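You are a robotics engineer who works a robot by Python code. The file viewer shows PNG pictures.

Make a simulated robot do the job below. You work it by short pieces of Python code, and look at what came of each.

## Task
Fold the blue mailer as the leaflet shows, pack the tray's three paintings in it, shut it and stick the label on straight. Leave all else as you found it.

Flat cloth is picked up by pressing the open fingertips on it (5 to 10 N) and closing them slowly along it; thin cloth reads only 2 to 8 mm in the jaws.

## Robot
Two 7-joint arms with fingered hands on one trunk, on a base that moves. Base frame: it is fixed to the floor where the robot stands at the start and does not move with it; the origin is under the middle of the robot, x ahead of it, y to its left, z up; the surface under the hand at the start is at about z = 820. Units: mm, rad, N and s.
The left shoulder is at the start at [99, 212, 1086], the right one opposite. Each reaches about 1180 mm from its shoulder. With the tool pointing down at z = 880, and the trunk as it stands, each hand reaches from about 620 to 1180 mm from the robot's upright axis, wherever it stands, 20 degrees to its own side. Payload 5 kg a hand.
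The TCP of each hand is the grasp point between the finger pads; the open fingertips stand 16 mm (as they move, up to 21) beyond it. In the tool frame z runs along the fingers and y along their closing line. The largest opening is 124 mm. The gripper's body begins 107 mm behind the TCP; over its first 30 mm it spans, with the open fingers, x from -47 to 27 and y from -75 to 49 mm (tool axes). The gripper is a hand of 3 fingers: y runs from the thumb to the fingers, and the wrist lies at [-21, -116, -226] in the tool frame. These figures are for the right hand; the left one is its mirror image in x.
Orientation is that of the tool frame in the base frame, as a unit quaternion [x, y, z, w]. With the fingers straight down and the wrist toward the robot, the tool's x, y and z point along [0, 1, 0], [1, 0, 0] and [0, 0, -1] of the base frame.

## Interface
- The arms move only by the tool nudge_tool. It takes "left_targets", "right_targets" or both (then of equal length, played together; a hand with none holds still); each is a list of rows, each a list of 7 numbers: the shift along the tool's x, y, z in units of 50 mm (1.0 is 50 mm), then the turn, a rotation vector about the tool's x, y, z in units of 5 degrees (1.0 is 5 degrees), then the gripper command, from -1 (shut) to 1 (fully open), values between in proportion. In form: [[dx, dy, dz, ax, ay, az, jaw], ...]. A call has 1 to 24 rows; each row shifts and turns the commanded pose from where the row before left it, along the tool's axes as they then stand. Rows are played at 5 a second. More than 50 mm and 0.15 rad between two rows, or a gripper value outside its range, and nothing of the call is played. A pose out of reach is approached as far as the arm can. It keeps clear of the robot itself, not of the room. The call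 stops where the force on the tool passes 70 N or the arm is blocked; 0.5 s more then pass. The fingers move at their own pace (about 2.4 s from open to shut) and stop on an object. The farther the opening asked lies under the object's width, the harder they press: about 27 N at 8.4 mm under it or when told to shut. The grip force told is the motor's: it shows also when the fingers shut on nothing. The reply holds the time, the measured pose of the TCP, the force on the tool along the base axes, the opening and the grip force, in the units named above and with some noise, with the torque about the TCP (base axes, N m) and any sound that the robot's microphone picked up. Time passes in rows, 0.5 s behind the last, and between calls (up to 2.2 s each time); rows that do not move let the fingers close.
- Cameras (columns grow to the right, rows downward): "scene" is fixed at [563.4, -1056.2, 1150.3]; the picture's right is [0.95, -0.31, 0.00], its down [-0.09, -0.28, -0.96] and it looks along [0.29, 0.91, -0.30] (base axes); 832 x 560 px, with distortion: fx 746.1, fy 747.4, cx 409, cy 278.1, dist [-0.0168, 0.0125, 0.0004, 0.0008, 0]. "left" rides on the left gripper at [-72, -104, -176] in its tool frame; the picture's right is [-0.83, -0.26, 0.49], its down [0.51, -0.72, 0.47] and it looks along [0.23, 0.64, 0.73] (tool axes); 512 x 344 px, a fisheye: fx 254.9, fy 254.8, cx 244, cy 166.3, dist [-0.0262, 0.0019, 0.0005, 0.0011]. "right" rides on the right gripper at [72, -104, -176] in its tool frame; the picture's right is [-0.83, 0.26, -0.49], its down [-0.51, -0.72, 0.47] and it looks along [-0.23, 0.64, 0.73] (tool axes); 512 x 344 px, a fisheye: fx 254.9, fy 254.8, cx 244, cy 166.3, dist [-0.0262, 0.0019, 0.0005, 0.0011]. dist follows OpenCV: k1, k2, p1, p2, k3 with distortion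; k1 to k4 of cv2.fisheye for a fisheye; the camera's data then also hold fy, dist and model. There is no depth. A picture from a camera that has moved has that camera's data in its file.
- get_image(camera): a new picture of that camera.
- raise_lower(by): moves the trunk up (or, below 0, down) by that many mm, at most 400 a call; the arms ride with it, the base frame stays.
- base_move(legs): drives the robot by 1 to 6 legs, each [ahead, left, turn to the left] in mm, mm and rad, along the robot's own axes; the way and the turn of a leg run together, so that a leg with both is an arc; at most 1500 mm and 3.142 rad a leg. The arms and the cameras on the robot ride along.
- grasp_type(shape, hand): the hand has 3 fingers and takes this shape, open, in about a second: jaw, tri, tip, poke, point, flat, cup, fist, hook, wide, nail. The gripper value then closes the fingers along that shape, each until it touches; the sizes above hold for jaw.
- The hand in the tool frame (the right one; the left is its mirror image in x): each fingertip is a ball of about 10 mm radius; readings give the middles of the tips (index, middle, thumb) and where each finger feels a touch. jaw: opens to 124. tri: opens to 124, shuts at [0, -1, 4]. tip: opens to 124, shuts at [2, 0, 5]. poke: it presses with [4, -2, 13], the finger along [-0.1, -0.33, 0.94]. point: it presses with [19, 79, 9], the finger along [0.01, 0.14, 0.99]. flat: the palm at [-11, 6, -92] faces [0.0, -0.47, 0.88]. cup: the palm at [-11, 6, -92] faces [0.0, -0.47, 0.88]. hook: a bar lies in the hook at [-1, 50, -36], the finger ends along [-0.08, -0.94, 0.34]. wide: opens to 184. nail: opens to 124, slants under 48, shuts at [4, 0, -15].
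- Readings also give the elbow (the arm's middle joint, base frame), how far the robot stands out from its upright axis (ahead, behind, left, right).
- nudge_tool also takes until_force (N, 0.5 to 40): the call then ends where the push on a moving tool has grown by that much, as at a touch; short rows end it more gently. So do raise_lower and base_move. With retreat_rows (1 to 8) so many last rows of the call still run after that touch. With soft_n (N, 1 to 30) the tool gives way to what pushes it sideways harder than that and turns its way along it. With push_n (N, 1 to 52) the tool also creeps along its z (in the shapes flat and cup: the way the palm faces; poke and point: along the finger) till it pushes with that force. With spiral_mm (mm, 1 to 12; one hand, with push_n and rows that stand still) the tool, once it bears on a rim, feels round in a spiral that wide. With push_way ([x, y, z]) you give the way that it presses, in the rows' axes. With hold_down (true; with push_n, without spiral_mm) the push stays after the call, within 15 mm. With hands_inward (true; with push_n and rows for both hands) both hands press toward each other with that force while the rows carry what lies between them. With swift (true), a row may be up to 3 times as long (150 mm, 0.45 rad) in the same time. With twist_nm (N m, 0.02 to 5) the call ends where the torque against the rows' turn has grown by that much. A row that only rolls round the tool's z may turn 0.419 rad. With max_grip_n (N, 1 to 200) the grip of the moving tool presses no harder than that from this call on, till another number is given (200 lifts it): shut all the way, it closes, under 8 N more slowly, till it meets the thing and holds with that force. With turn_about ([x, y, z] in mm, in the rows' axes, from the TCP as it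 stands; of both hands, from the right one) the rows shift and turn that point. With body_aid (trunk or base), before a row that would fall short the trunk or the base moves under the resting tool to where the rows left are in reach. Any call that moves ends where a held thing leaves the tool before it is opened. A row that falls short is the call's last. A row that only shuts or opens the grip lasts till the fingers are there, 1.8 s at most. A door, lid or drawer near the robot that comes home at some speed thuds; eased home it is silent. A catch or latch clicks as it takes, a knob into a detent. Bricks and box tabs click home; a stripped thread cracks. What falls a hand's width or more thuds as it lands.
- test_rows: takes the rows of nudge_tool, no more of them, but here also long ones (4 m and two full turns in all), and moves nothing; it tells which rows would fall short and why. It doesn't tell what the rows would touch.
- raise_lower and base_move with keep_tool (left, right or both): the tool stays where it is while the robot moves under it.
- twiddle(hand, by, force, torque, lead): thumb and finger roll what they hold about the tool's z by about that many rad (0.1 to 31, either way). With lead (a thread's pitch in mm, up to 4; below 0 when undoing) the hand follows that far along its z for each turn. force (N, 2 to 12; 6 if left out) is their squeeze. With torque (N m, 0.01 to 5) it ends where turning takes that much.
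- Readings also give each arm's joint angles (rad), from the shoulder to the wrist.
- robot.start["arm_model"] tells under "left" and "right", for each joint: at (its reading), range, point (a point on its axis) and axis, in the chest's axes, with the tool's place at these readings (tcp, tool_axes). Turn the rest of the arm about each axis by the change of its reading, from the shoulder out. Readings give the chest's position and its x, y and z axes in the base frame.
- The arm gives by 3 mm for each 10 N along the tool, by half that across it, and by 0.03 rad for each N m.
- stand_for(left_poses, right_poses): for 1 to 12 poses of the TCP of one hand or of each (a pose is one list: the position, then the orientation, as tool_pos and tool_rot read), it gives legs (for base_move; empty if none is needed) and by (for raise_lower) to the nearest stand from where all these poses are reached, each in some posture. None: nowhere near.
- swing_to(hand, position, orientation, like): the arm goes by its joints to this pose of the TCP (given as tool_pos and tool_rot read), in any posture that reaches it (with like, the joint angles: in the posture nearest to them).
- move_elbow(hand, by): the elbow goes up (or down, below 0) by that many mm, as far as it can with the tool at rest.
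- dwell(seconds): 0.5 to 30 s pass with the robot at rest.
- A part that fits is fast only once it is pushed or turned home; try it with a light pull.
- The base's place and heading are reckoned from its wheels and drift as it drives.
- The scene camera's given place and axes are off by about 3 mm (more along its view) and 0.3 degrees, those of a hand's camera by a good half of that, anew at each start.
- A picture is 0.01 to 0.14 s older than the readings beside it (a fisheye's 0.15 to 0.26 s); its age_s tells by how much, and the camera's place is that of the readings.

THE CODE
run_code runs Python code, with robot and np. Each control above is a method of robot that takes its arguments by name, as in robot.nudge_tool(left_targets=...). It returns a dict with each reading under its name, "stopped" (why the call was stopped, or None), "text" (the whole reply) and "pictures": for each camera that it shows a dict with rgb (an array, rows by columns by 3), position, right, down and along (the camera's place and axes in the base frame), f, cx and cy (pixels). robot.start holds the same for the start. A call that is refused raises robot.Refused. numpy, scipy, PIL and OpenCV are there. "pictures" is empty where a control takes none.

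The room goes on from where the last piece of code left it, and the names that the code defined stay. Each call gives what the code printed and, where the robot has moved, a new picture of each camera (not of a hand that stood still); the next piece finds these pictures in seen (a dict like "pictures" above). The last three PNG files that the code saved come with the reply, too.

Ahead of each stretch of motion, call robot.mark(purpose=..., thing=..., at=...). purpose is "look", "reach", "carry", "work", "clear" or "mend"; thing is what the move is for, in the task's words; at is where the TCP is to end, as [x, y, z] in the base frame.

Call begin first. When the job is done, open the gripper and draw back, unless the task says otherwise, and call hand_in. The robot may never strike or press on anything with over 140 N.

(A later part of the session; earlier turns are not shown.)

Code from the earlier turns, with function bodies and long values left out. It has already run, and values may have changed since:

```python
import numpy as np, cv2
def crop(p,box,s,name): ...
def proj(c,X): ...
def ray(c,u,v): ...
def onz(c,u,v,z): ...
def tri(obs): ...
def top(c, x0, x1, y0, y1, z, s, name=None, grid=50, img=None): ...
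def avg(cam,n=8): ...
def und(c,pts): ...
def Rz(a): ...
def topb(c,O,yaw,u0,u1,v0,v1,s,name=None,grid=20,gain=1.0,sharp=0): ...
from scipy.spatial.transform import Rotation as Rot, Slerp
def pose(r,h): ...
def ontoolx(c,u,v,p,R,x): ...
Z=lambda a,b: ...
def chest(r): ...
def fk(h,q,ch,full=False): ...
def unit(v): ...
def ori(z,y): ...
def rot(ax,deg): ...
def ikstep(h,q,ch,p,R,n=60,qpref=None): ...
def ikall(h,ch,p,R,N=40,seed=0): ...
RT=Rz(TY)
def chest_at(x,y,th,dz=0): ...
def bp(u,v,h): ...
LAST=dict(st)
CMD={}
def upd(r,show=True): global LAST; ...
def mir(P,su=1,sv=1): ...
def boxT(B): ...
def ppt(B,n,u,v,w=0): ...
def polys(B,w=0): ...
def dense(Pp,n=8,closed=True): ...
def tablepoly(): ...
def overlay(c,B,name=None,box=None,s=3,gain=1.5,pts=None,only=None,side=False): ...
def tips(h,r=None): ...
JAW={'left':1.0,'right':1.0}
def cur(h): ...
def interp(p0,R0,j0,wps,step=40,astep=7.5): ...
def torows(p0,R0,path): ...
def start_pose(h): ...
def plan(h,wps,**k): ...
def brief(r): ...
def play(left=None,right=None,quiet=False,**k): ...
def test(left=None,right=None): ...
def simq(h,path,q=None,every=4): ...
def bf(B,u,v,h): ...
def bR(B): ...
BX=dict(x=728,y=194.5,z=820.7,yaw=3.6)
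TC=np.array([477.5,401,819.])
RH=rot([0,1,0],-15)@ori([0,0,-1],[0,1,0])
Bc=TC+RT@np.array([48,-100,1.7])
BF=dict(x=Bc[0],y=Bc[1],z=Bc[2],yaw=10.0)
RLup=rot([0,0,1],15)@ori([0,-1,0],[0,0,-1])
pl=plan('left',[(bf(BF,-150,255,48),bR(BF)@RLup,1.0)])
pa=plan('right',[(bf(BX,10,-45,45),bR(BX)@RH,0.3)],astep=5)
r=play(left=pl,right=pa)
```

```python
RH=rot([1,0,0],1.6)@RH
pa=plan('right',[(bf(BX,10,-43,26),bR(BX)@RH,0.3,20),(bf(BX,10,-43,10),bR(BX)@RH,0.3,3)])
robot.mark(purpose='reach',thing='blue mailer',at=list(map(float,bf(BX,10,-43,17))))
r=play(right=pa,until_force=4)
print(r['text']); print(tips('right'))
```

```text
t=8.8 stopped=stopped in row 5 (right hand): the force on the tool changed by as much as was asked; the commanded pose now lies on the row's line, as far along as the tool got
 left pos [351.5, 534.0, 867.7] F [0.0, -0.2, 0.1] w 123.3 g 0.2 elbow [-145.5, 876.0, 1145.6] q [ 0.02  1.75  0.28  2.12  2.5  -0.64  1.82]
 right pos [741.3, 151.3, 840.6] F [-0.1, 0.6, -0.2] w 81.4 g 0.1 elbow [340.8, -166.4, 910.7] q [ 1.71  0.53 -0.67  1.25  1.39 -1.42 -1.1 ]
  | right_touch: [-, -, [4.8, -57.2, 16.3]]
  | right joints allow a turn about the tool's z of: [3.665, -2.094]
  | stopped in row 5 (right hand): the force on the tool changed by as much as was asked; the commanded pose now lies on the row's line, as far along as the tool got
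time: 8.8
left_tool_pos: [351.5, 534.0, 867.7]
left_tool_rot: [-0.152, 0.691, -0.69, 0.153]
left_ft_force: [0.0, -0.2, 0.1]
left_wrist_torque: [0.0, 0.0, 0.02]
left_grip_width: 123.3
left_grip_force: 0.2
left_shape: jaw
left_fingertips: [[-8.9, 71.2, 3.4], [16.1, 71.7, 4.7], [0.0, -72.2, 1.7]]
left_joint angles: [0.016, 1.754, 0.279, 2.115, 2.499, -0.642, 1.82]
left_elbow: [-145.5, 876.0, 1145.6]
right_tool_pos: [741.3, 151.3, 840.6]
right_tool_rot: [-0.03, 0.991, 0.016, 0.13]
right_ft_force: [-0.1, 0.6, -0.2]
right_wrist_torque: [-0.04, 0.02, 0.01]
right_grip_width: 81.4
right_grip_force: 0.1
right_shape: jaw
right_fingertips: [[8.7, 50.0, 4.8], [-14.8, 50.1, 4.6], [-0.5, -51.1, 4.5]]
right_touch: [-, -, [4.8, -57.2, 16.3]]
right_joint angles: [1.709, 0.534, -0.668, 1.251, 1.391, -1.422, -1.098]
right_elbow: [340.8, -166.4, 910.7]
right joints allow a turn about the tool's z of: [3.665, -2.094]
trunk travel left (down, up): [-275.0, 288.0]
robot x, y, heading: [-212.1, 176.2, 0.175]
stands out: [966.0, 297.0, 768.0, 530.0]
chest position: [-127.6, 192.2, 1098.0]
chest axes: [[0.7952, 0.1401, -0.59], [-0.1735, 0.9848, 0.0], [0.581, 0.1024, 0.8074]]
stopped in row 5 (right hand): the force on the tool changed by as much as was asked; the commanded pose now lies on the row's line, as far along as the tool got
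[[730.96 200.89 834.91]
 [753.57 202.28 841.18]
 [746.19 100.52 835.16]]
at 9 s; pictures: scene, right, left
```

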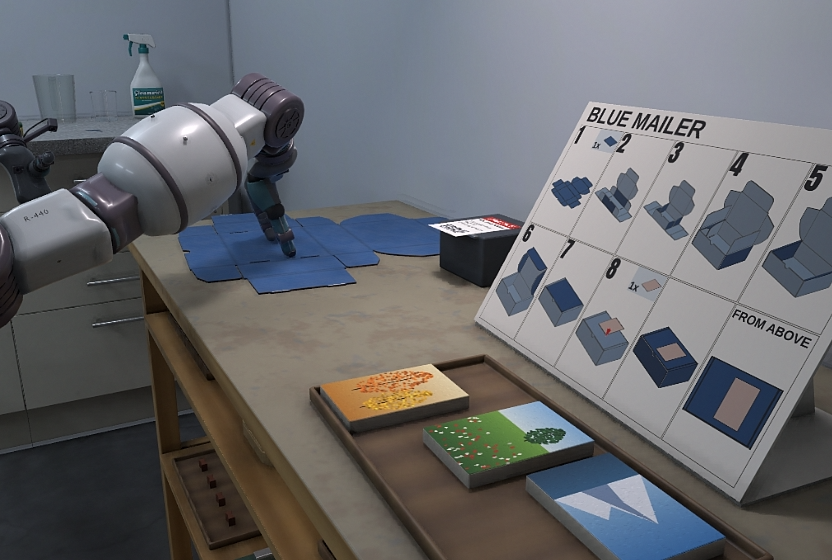

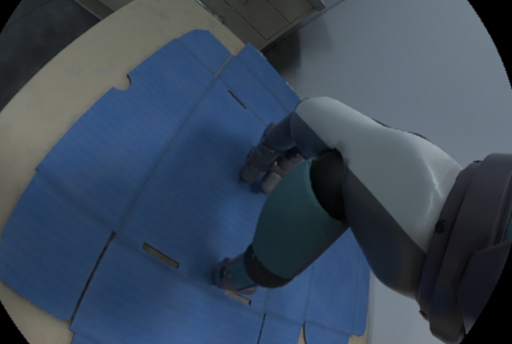

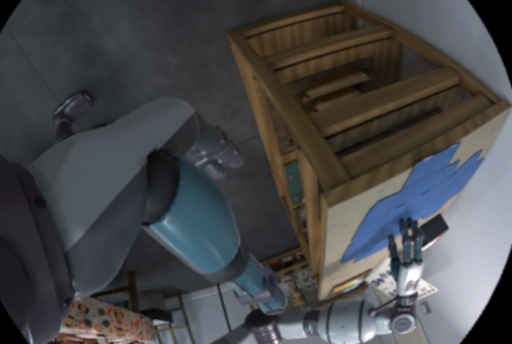

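```python
BX['z']=BF['z']=820.7
def lerpB(A,B,t): 
    o=dict(A); 
    for k in ('x','y','yaw'): o[k]=A[k]+(B[k]-A[k])*t
    return o
def carry(h,A,B,n):
    p,R=start_pose(h); pl_=bR(A).T@(p-bf(A,0,0,0)); Rl=bR(A).T@R
    return [(bf(lerpB(A,B,t),*pl_),bR(lerpB(A,B,t))@Rl,JAW[h]) for t in np.linspace(0,1,n+1)[1:]]
def down(h): return [float(x) for x in start_pose(h)[1].T@np.array([0,0,-1.])]
B1=lerpB(BX,BF,0.25)
p,R=start_pose('right')
pa=[(p,R,0.3)]*3+carry('right',BX,B1,5)
robot.mark(purpose='carry',thing='blue mailer',at=list(map(float,carry('right',BX,BF,1)[-1][0])))
r=play(right=pa,push_n=8,push_way=down('right'),hold_down=True)
overlay(r['pictures']['right'],B1,'a.png',[0,0,400,344],3,pts=tips('right'));
```

```text
t=10.9 stopped=None
 left pos [349.7, 534.1, 867.5] F [-0.8, 0.5, -0.3] w 123.3 g 0.0 elbow [-145.5, 876.0, 1145.6] q [ 0.02  1.75  0.28  2.12  2.5  -0.64  1.82]
 right pos [696.2, 180.1, 839.7] F [4.0, -2.5, 10.7] w 80.6 g 0.0 elbow [330.3, -177.3, 890.7] q [ 1.65  0.55 -0.67  1.41  1.38 -1.42 -1.  ]
  | right_touch: [[14.1, 53.6, 15.5], -, [3.9, -59.3, 15.0]]
  | right joints allow a turn about the tool's z of: [3.316, -2.269]
Traceback (most recent call last):
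  File "code14", line 16, in <module>
    overlay(r['pictures']['right'],B1,'a.png',[0,0,400,344],3,pts=tips('right'));
            ~~~~~~~~~~~~~^^^^^^^^^
KeyError: 'right'
at 11 s; pictures: scene, right, left
```

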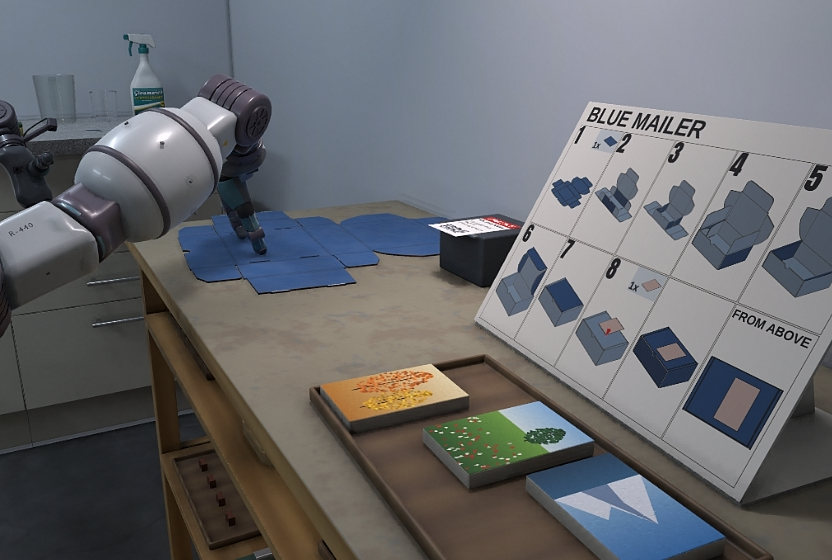

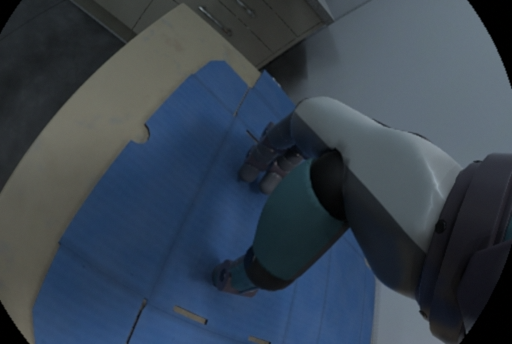

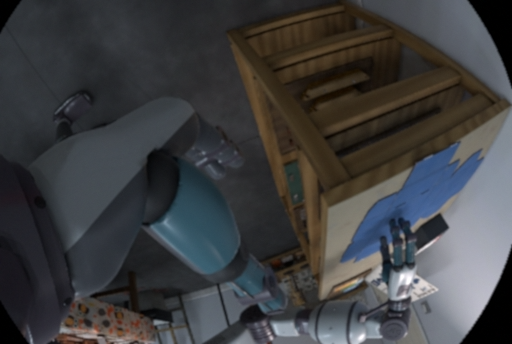

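```python
robot.mark(purpose='mend',thing='blue mailer',at=list(map(float,bf(BX,0,0,10))))
r=upd(robot.grasp_type(shape='wide',hand='right'),False); brief(r); JAW['right']=1.0; CMD.pop('right',None)
print(r['right_fingertips'],tips('right'))
c=avg('right',4); overlay(c,BX,'a.png',[0,0,400,344],3,pts=tips('right'));
c=avg('left',4); overlay(c,BX,'b.png',[320,130,512,344],5,pts=tips('right'));
```

```text
t=11.8 stopped=None
 left pos [350.2, 534.0, 867.4] F [0.1, -0.4, 1.1] w 123.3 g 0.0 elbow [-145.5, 876.0, 1145.6] q [ 0.02  1.75  0.28  2.12  2.5  -0.64  1.82]
 right pos [694.6, 180.9, 834.5] F [1.2, -0.1, -0.2] w 177.2 g 0.1 elbow [330.1, -176.4, 891.5] q [ 1.65  0.55 -0.67  1.41  1.38 -1.42 -1.01]
[[7.9, 98.5, -16.9], [-15.3, 98.4, -16.0], [0.8, -102.1, -17.3]] [[674.17 277.62 851.2 ]
 [696.74 279.33 856.39]
 [698.14  78.35 848.44]]
a.png box [0, 0, 400, 344] s 3
b.png box [320, 130, 512, 344] s 5
at 12 s; pictures: scene, right, a.png, b.png
```

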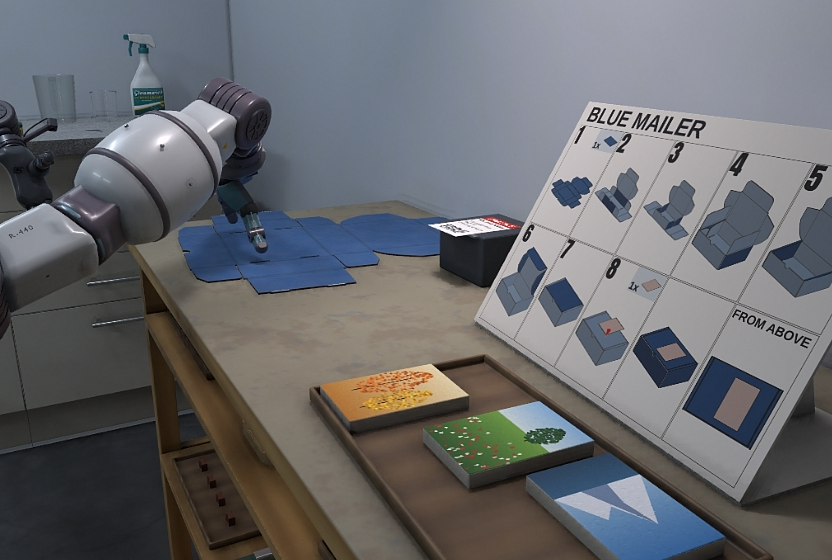

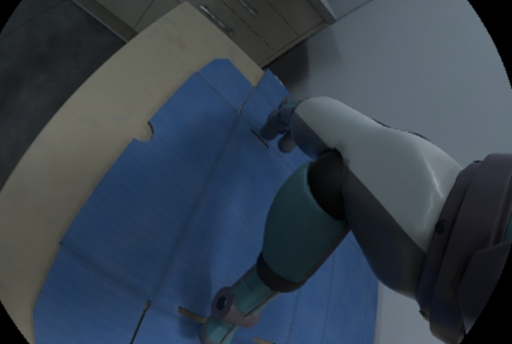

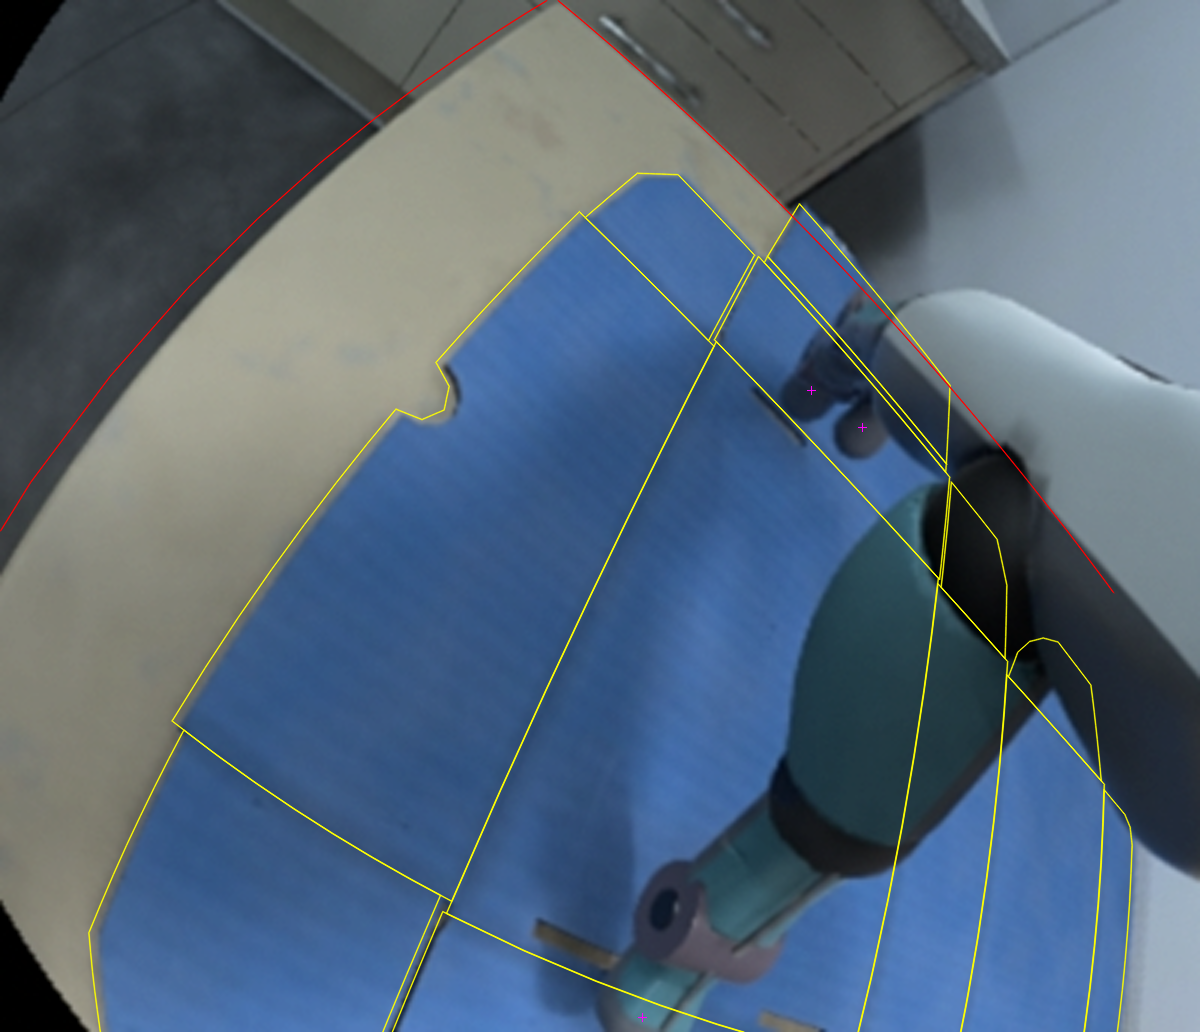

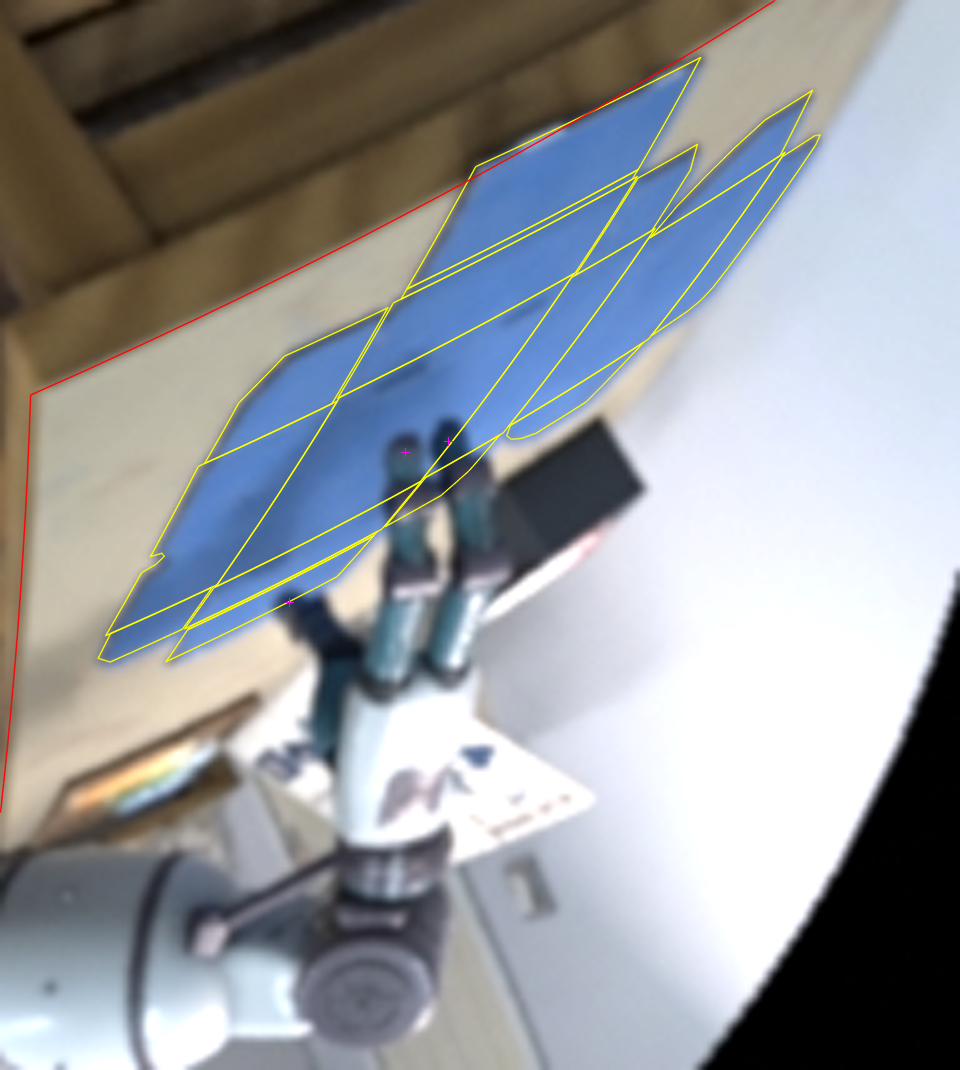

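```python
TC=np.array([481,401,819.3]); Bc=TC+RT@np.array([48,-100,1.4]); BF=dict(x=Bc[0],y=Bc[1],z=820.7,yaw=10.0); BX['x']=729
RH=rot([0,1,0],-10)@ori([0,0,-1],[0,1,0])
pa=plan('right',[(bf(BX,14,0,10),bR(BX)@RH,0.82,15),(bf(BX,14,0,-10),bR(BX)@RH,0.82,4)])
robot.mark(purpose='reach',thing='blue mailer',at=list(map(float,bf(BX,14,0,0))))
r=play(right=pa,until_force=3); print(r['right_fingertips'],tips('right'))
```

```text
t=15.3 stopped=stopped in row 8 (right hand): the force on the tool changed by as much as was asked; the commanded pose now lies on the row's line, as far along as the tool got
 left pos [350.1, 534.2, 867.2] F [0.9, -0.2, -0.7] w 123.3 g 0.0 elbow [-145.5, 876.0, 1145.6] q [ 0.02  1.75  0.28  2.12  2.5  -0.64  1.82]
 right pos [742.2, 196.1, 822.0] F [0.1, -0.7, 0.1] w 168.4 g 0.1 elbow [358.6, -120.9, 916.6] q [ 1.75  0.44 -0.7   1.13  1.37 -1.46 -1.08]
  | right_touch: [[9.7, 94.0, -3.6], -, -]
  | right joints allow a turn about the tool's z of: [2.618, -1.745]
  | stopped in row 8 (right hand): the force on the tool changed by as much as was asked; the commanded pose now lies on the row's line, as far along as the tool got
[[8.9, 92.6, -11.9], [-15.4, 94.2, -9.4], [0.0, -94.5, -12.6]] [[725.27 287.75 832.41]
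 [749.48 290.96 834.12]
 [746.32 101.64 834.2 ]]
at 15 s; pictures: scene, right
```

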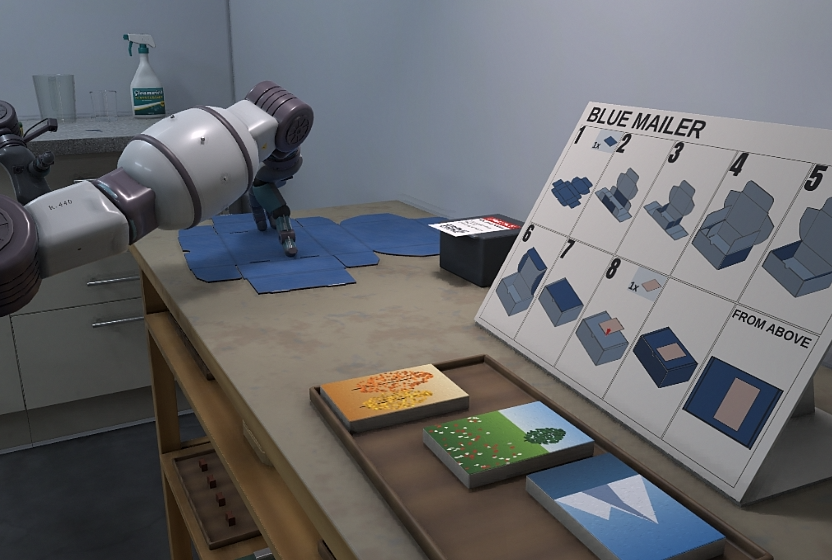

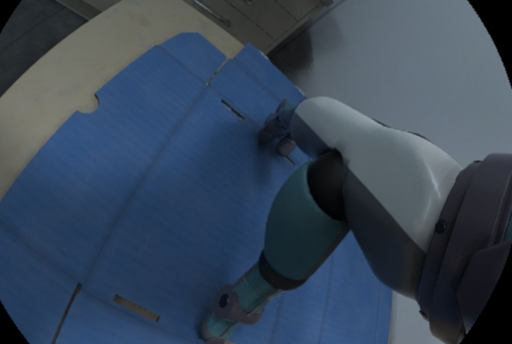

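```python
p,R=start_pose('right'); R2=rot(bR(BX)[:,0],0.6)@R
B1=lerpB(BX,BF,0.25)
pl_=bR(BX).T@(p-bf(BX,0,0,0)); Rl=bR(BX).T@R2
pa=[(p,R2,0.82)]*3+[(bf(lerpB(BX,BF,t),*pl_),bR(lerpB(BX,BF,t))@Rl,0.82) for t in (0.03,0.08,0.14,0.2,0.25)]
robot.mark(purpose='carry',thing='blue mailer',at=list(map(float,bf(BF,*pl_))))
r=play(right=pa,push_n=8,push_way=down('right'),hold_down=True)
c=avg('right',3); overlay(c,B1,'a.png',[0,0,400,344],3,pts=tips('right'));
```

```text
t=17.4 stopped=None
 left pos [349.7, 534.1, 867.4] F [0.3, -0.5, 1.1] w 123.3 g 0.1 elbow [-145.5, 876.0, 1145.6] q [ 0.02  1.75  0.28  2.12  2.5  -0.64  1.82]
 right pos [698.4, 224.9, 819.8] F [2.5, -1.8, 9.4] w 168.1 g 0.0 elbow [346.4, -129.4, 892.1] q [ 1.69  0.45 -0.7   1.3   1.36 -1.46 -0.99]
  | right_touch: [[12.3, 98.2, -4.4], [-9.7, 97.9, 0.2], [0.9, -98.1, -3.8]]
  | right joints allow a turn about the tool's z of: [2.443, -2.094]
a.png box [0, 0, 400, 344] s 3
at 17 s; pictures: scene, right, a.png
```

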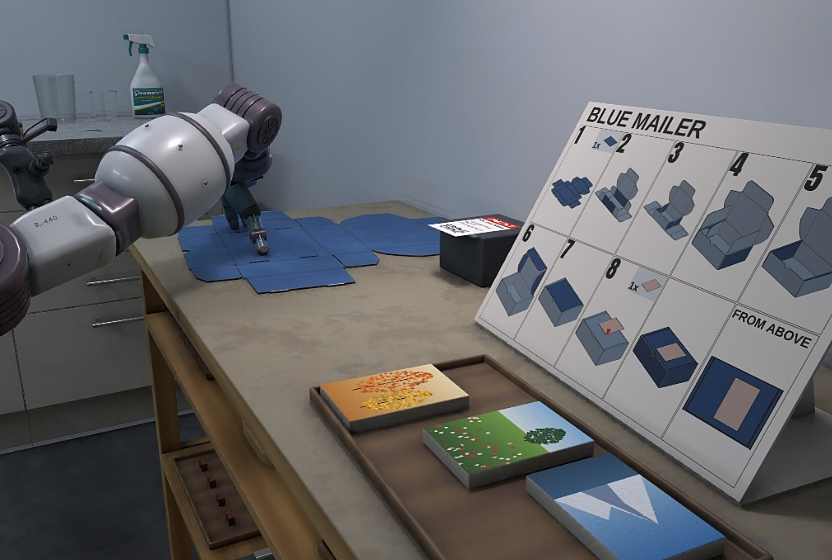

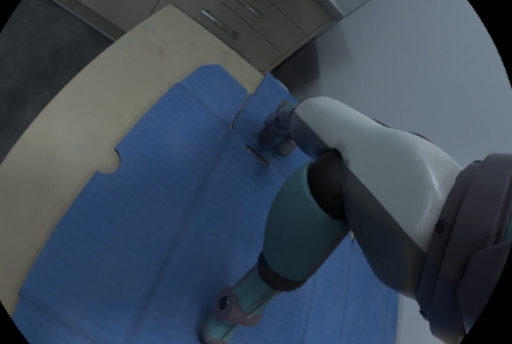

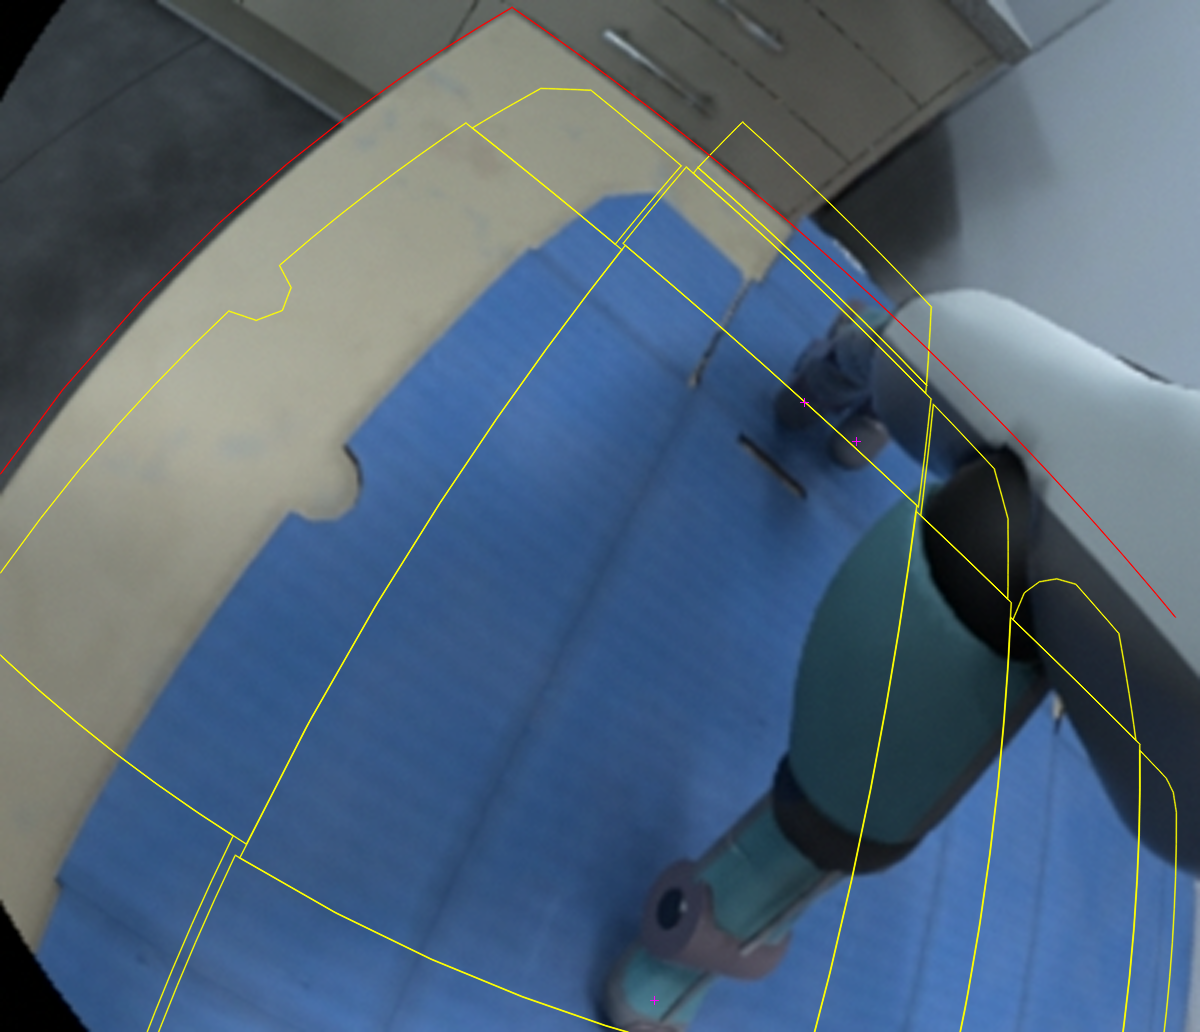

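```python
WI,WM,WT=np.array([[8.9,92.6,-11.9],[-15.4,94.2,-9.4],[0.0,-94.5,-12.6]])
def at(tip,target,R): return np.asarray(target,float)-R@np.asarray(tip,float)
RP=rot([0,0,1],-2.8)@rot([0,1,0],-0.55)@rot([1,0,0],-7)@ori([0,0,-1],[1,0,0])
Rw=bR(BX)@RP; pP=at(WI,bf(BX,87,-192,8.7),Rw)
print([(bR(BX).T@(pP+Rw@t-bf(BX,0,0,0))).round(1) for t in (WI,WM,WT)])
p,R=start_pose('right')
pa=plan('right',[(p+[0,0,16],R,0.82),(pP+[0,0,22],Rw,0.82),(pP+[0,0,9],Rw,0.82)])
test(right=pa)
robot.mark(purpose='mend',thing='blue mailer',at=list(map(float,pP)))
r=play(right=pa)
c=avg('right',3); overlay(c,BX,'a.png',[0,0,400,344],3,pts=np.vstack([tips('right'),tips('right')*[1,1,0]+[0,0,819.4]]));
```

```text
[array([  87. , -192. ,    8.7]), array([  87.4, -216.5,    9.2]), array([-100.3, -191.6,    8.7])]
right 15 rows: every row is in reach
right fingertips at the last pose, as now bent (base frame): [[829.0, 8.0, 834.0], [829.0, -16.0, 835.0], [637.0, -4.0, 836.0]]
t=20.9 stopped=None
 left pos [352.4, 533.3, 867.5] F [0.6, -0.5, 0.3] w 123.3 g 0.0 elbow [-145.5, 876.0, 1145.6] q [ 0.02  1.75  0.28  2.12  2.5  -0.64  1.82]
 right pos [734.4, -3.2, 821.5] F [-0.2, -0.1, 0.4] w 166.9 g 0.2 elbow [290.6, -236.3, 873.3] q [ 1.54  0.68 -0.61  1.59  0.55 -1.56  0.53]
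  | right joints allow a turn about the tool's z of: [0.873, -2.443]
a.png box [0, 0, 400, 344] s 3
at 21 s; pictures: scene, right, left, a.png
```

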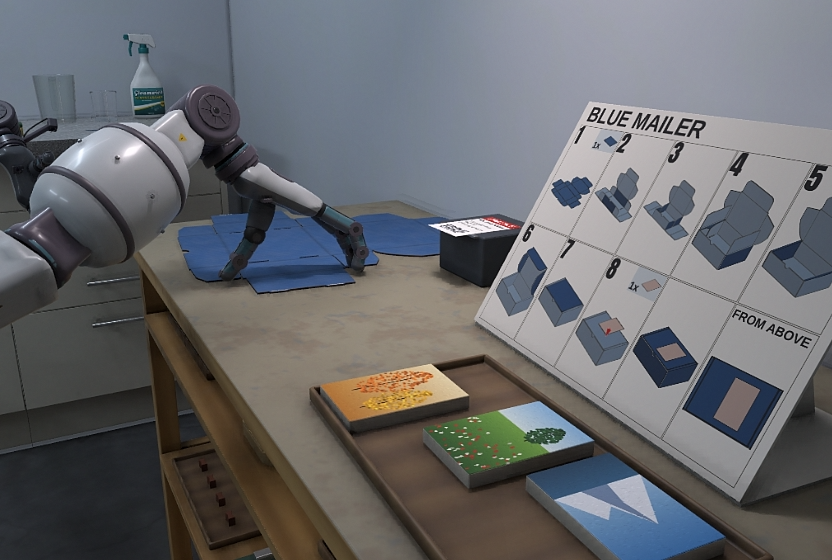

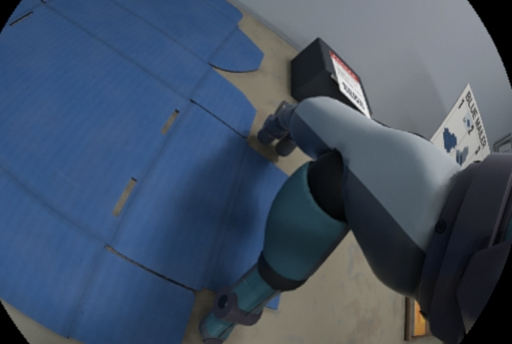

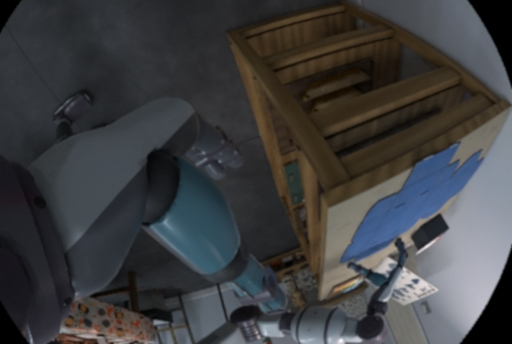

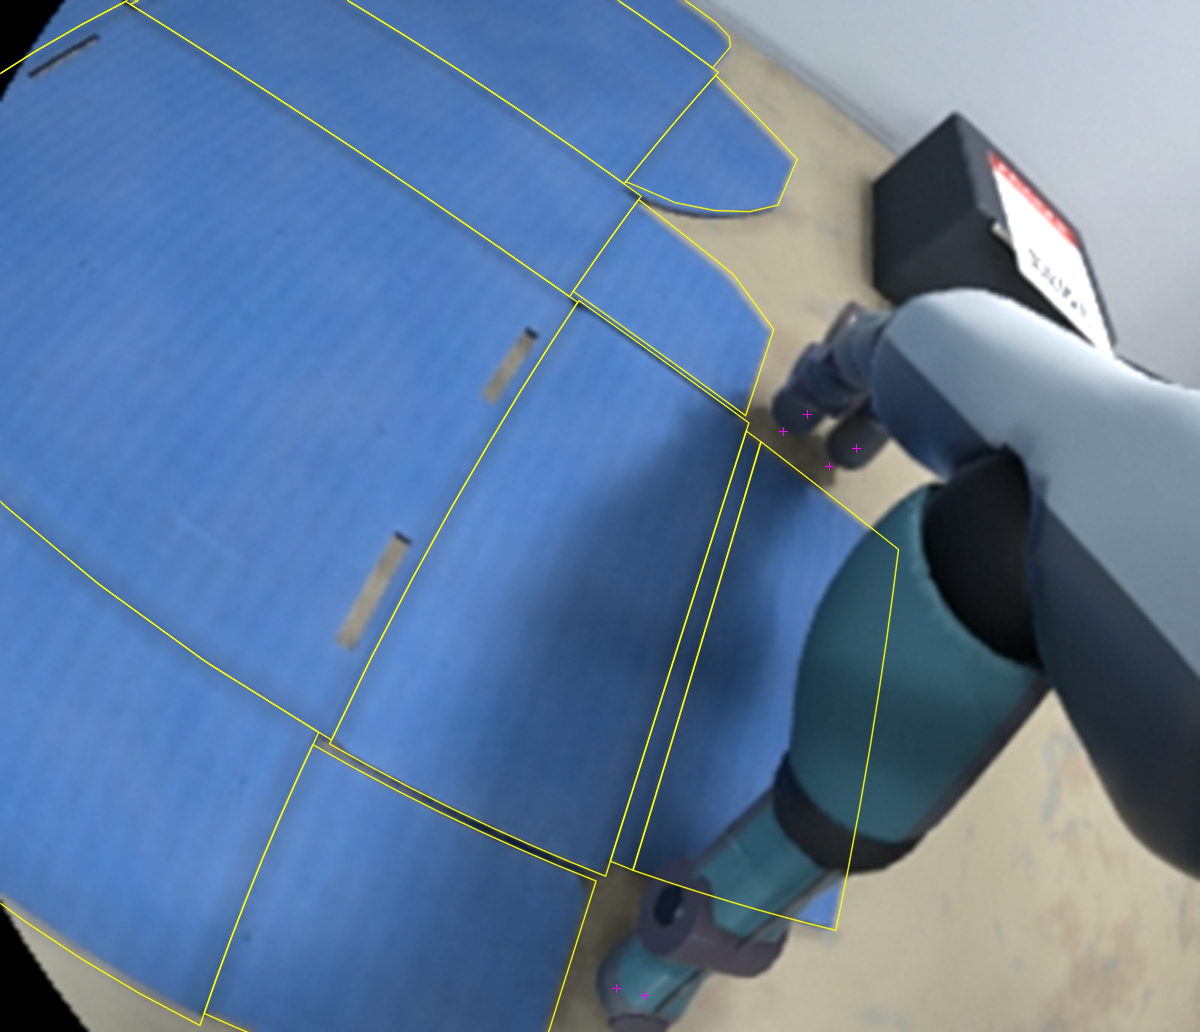

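```python
CMD.pop('right',None)
print([(bR(BX).T@(t-bf(BX,0,0,0))).round(1) for t in tips('right')])
def tab(X): return RT.T@(np.asarray(X)-TC)
def fromtab(a,b,h=0): return TC+RT@np.array([a,b,h],float)
print(tab(bf(BX,0,0,0)))
q=fromtab(192,-100); B2=dict(x=q[0],y=q[1],z=820.7,yaw=5.0)
p,R=start_pose('right'); p=p.copy()
pl_=bR(BX).T@(p-bf(BX,0,0,0)); Rl=bR(BX).T@R
it=bR(BX).T@(tips('right')[0]-bf(BX,0,0,0)); dv=-182.5-it[1]; du=86-it[0]; pl2=pl_+[du,dv,0]
pa=[(p,R,0.82)]*3+[(bf(BX,*pl2),R,0.82)]+[(bf(lerpB(BX,B2,t),*pl2),bR(lerpB(BX,B2,t))@Rl,0.82) for t in (0.05,0.12,0.19,0.26,0.33)]
robot.mark(purpose='carry',thing='blue mailer',at=list(map(float,bf(B2,*pl2))))
r=play(right=pa,push_n=4,push_way=down('right'))
B1=lerpB(BX,B2,0.33)
c=avg('right',3); overlay(c,B1,'a.png',[0,0,400,344],3,pts=tips('right')); print(tips('right'))
```

```text
[array([  86.4, -193.4,   11.7]), array([  86.4, -215.8,   13. ]), array([-103. , -190.7,   12.1])]
[ 208.37 -246.43    1.4 ]
t=23.2 stopped=None
 left pos [352.0, 533.3, 867.7] F [-0.2, 0.2, 0.9] w 123.3 g 0.1 elbow [-145.5, 876.0, 1145.6] q [ 0.02  1.75  0.28  2.12  2.5  -0.64  1.82]
 right pos [722.7, 53.5, 818.9] F [-0.3, -1.2, 3.6] w 167.9 g 0.0 elbow [301.1, -210.8, 859.9] q [ 1.54  0.61 -0.64  1.62  0.48 -1.6   0.6 ]
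  | right_touch: [[14.6, 91.9, -5.2], [-10.0, 98.0, -0.2], [2.1, -94.3, -2.2]]
  | right joints allow a turn about the tool's z of: [0.873, -2.618]
a.png box [0, 0, 400, 344] s 3
[[815.53  65.62 829.73]
 [815.27  41.6  831.15]
 [627.62  53.41 829.31]]
at 23 s; pictures: scene, right, left, a.png
```

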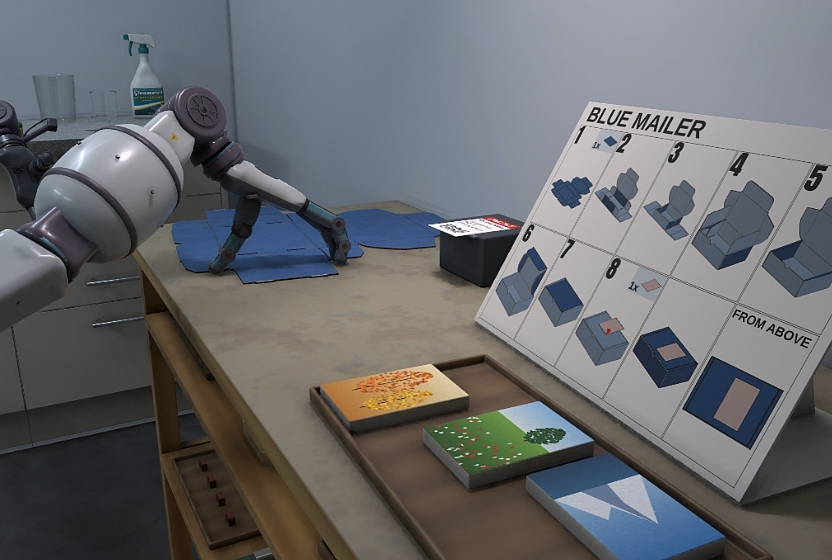

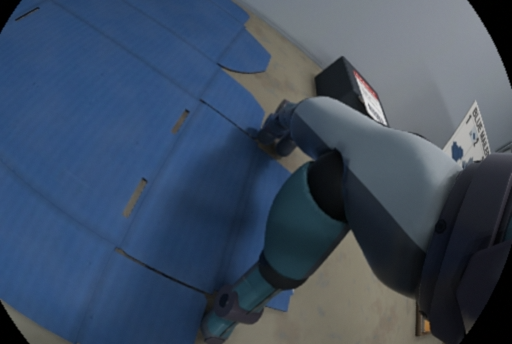

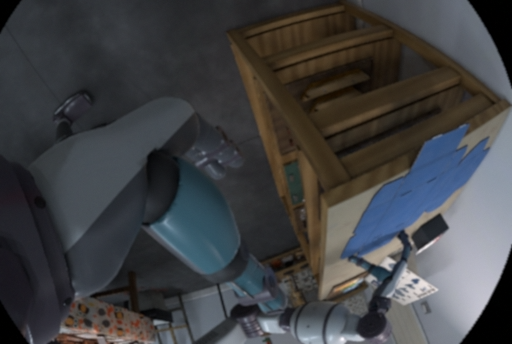

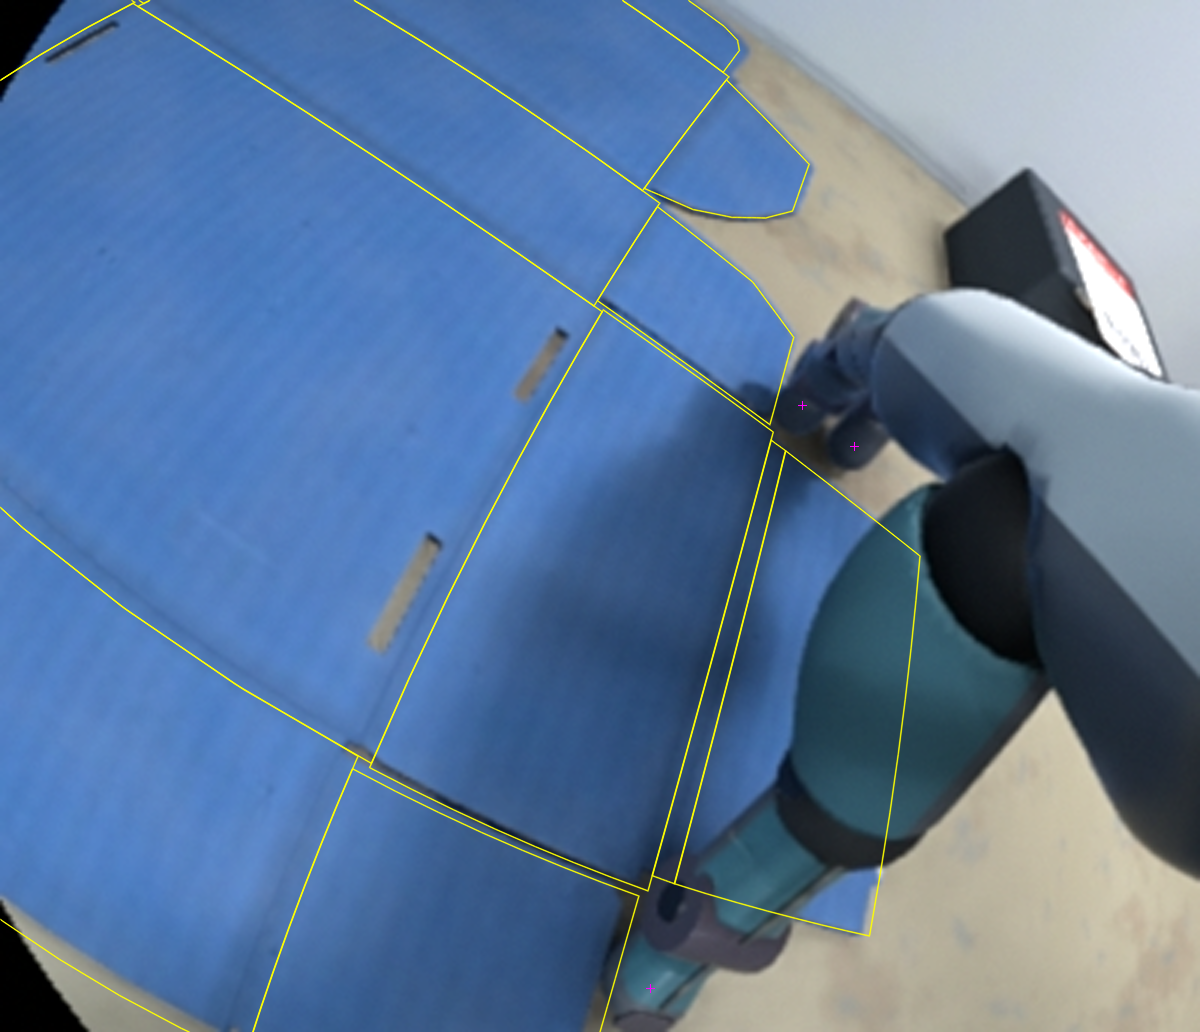

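```python
pl2[2]=(start_pose('right')[0]-bf(BX,0,0,0))[2]
q=fromtab(190,-102); B2=dict(x=q[0],y=q[1],z=820.7,yaw=6.5)
pa=[(bf(lerpB(B1,B2,t),*pl2),bR(lerpB(B1,B2,t))@Rl,0.82) for t in (0.06,0.17,0.3,0.43,0.56,0.69,0.82,0.93,1)]
r=play(right=pa,push_n=4,push_way=down('right'))
c=avg('right',3); overlay(c,B2,'a.png',[0,0,400,344],3,pts=tips('right')); print(tips('right'))
c=avg('left',4); overlay(c,B2,'b.png',[300,60,512,300],5,pts=tips('right'));
```

```text
t=25.5 stopped=None
 left pos [352.0, 533.3, 867.7] F [0.2, -0.3, -0.1] w 123.3 g 0.0 elbow [-145.5, 876.0, 1145.6] q [ 0.02  1.75  0.28  2.12  2.5  -0.64  1.82]
 right pos [697.8, 147.3, 817.4] F [0.5, -1.6, 3.6] w 169.1 g 0.1 elbow [319.4, -149.6, 851.2] q [ 1.56  0.49 -0.69  1.65  0.43 -1.66  0.64]
  | right_touch: [[14.2, 91.8, -4.5], [-11.1, 97.0, -0.1], [1.4, -96.1, -2.0]]
  | right joints allow a turn about the tool's z of: [0.698, -3.316]
a.png box [0, 0, 400, 344] s 3
[[788.6  162.61 827.72]
 [790.86 140.07 829.56]
 [601.7  142.95 829.66]]
b.png box [300, 60, 512, 300] s 5
at 26 s; pictures: scene, right, a.png, b.png
```

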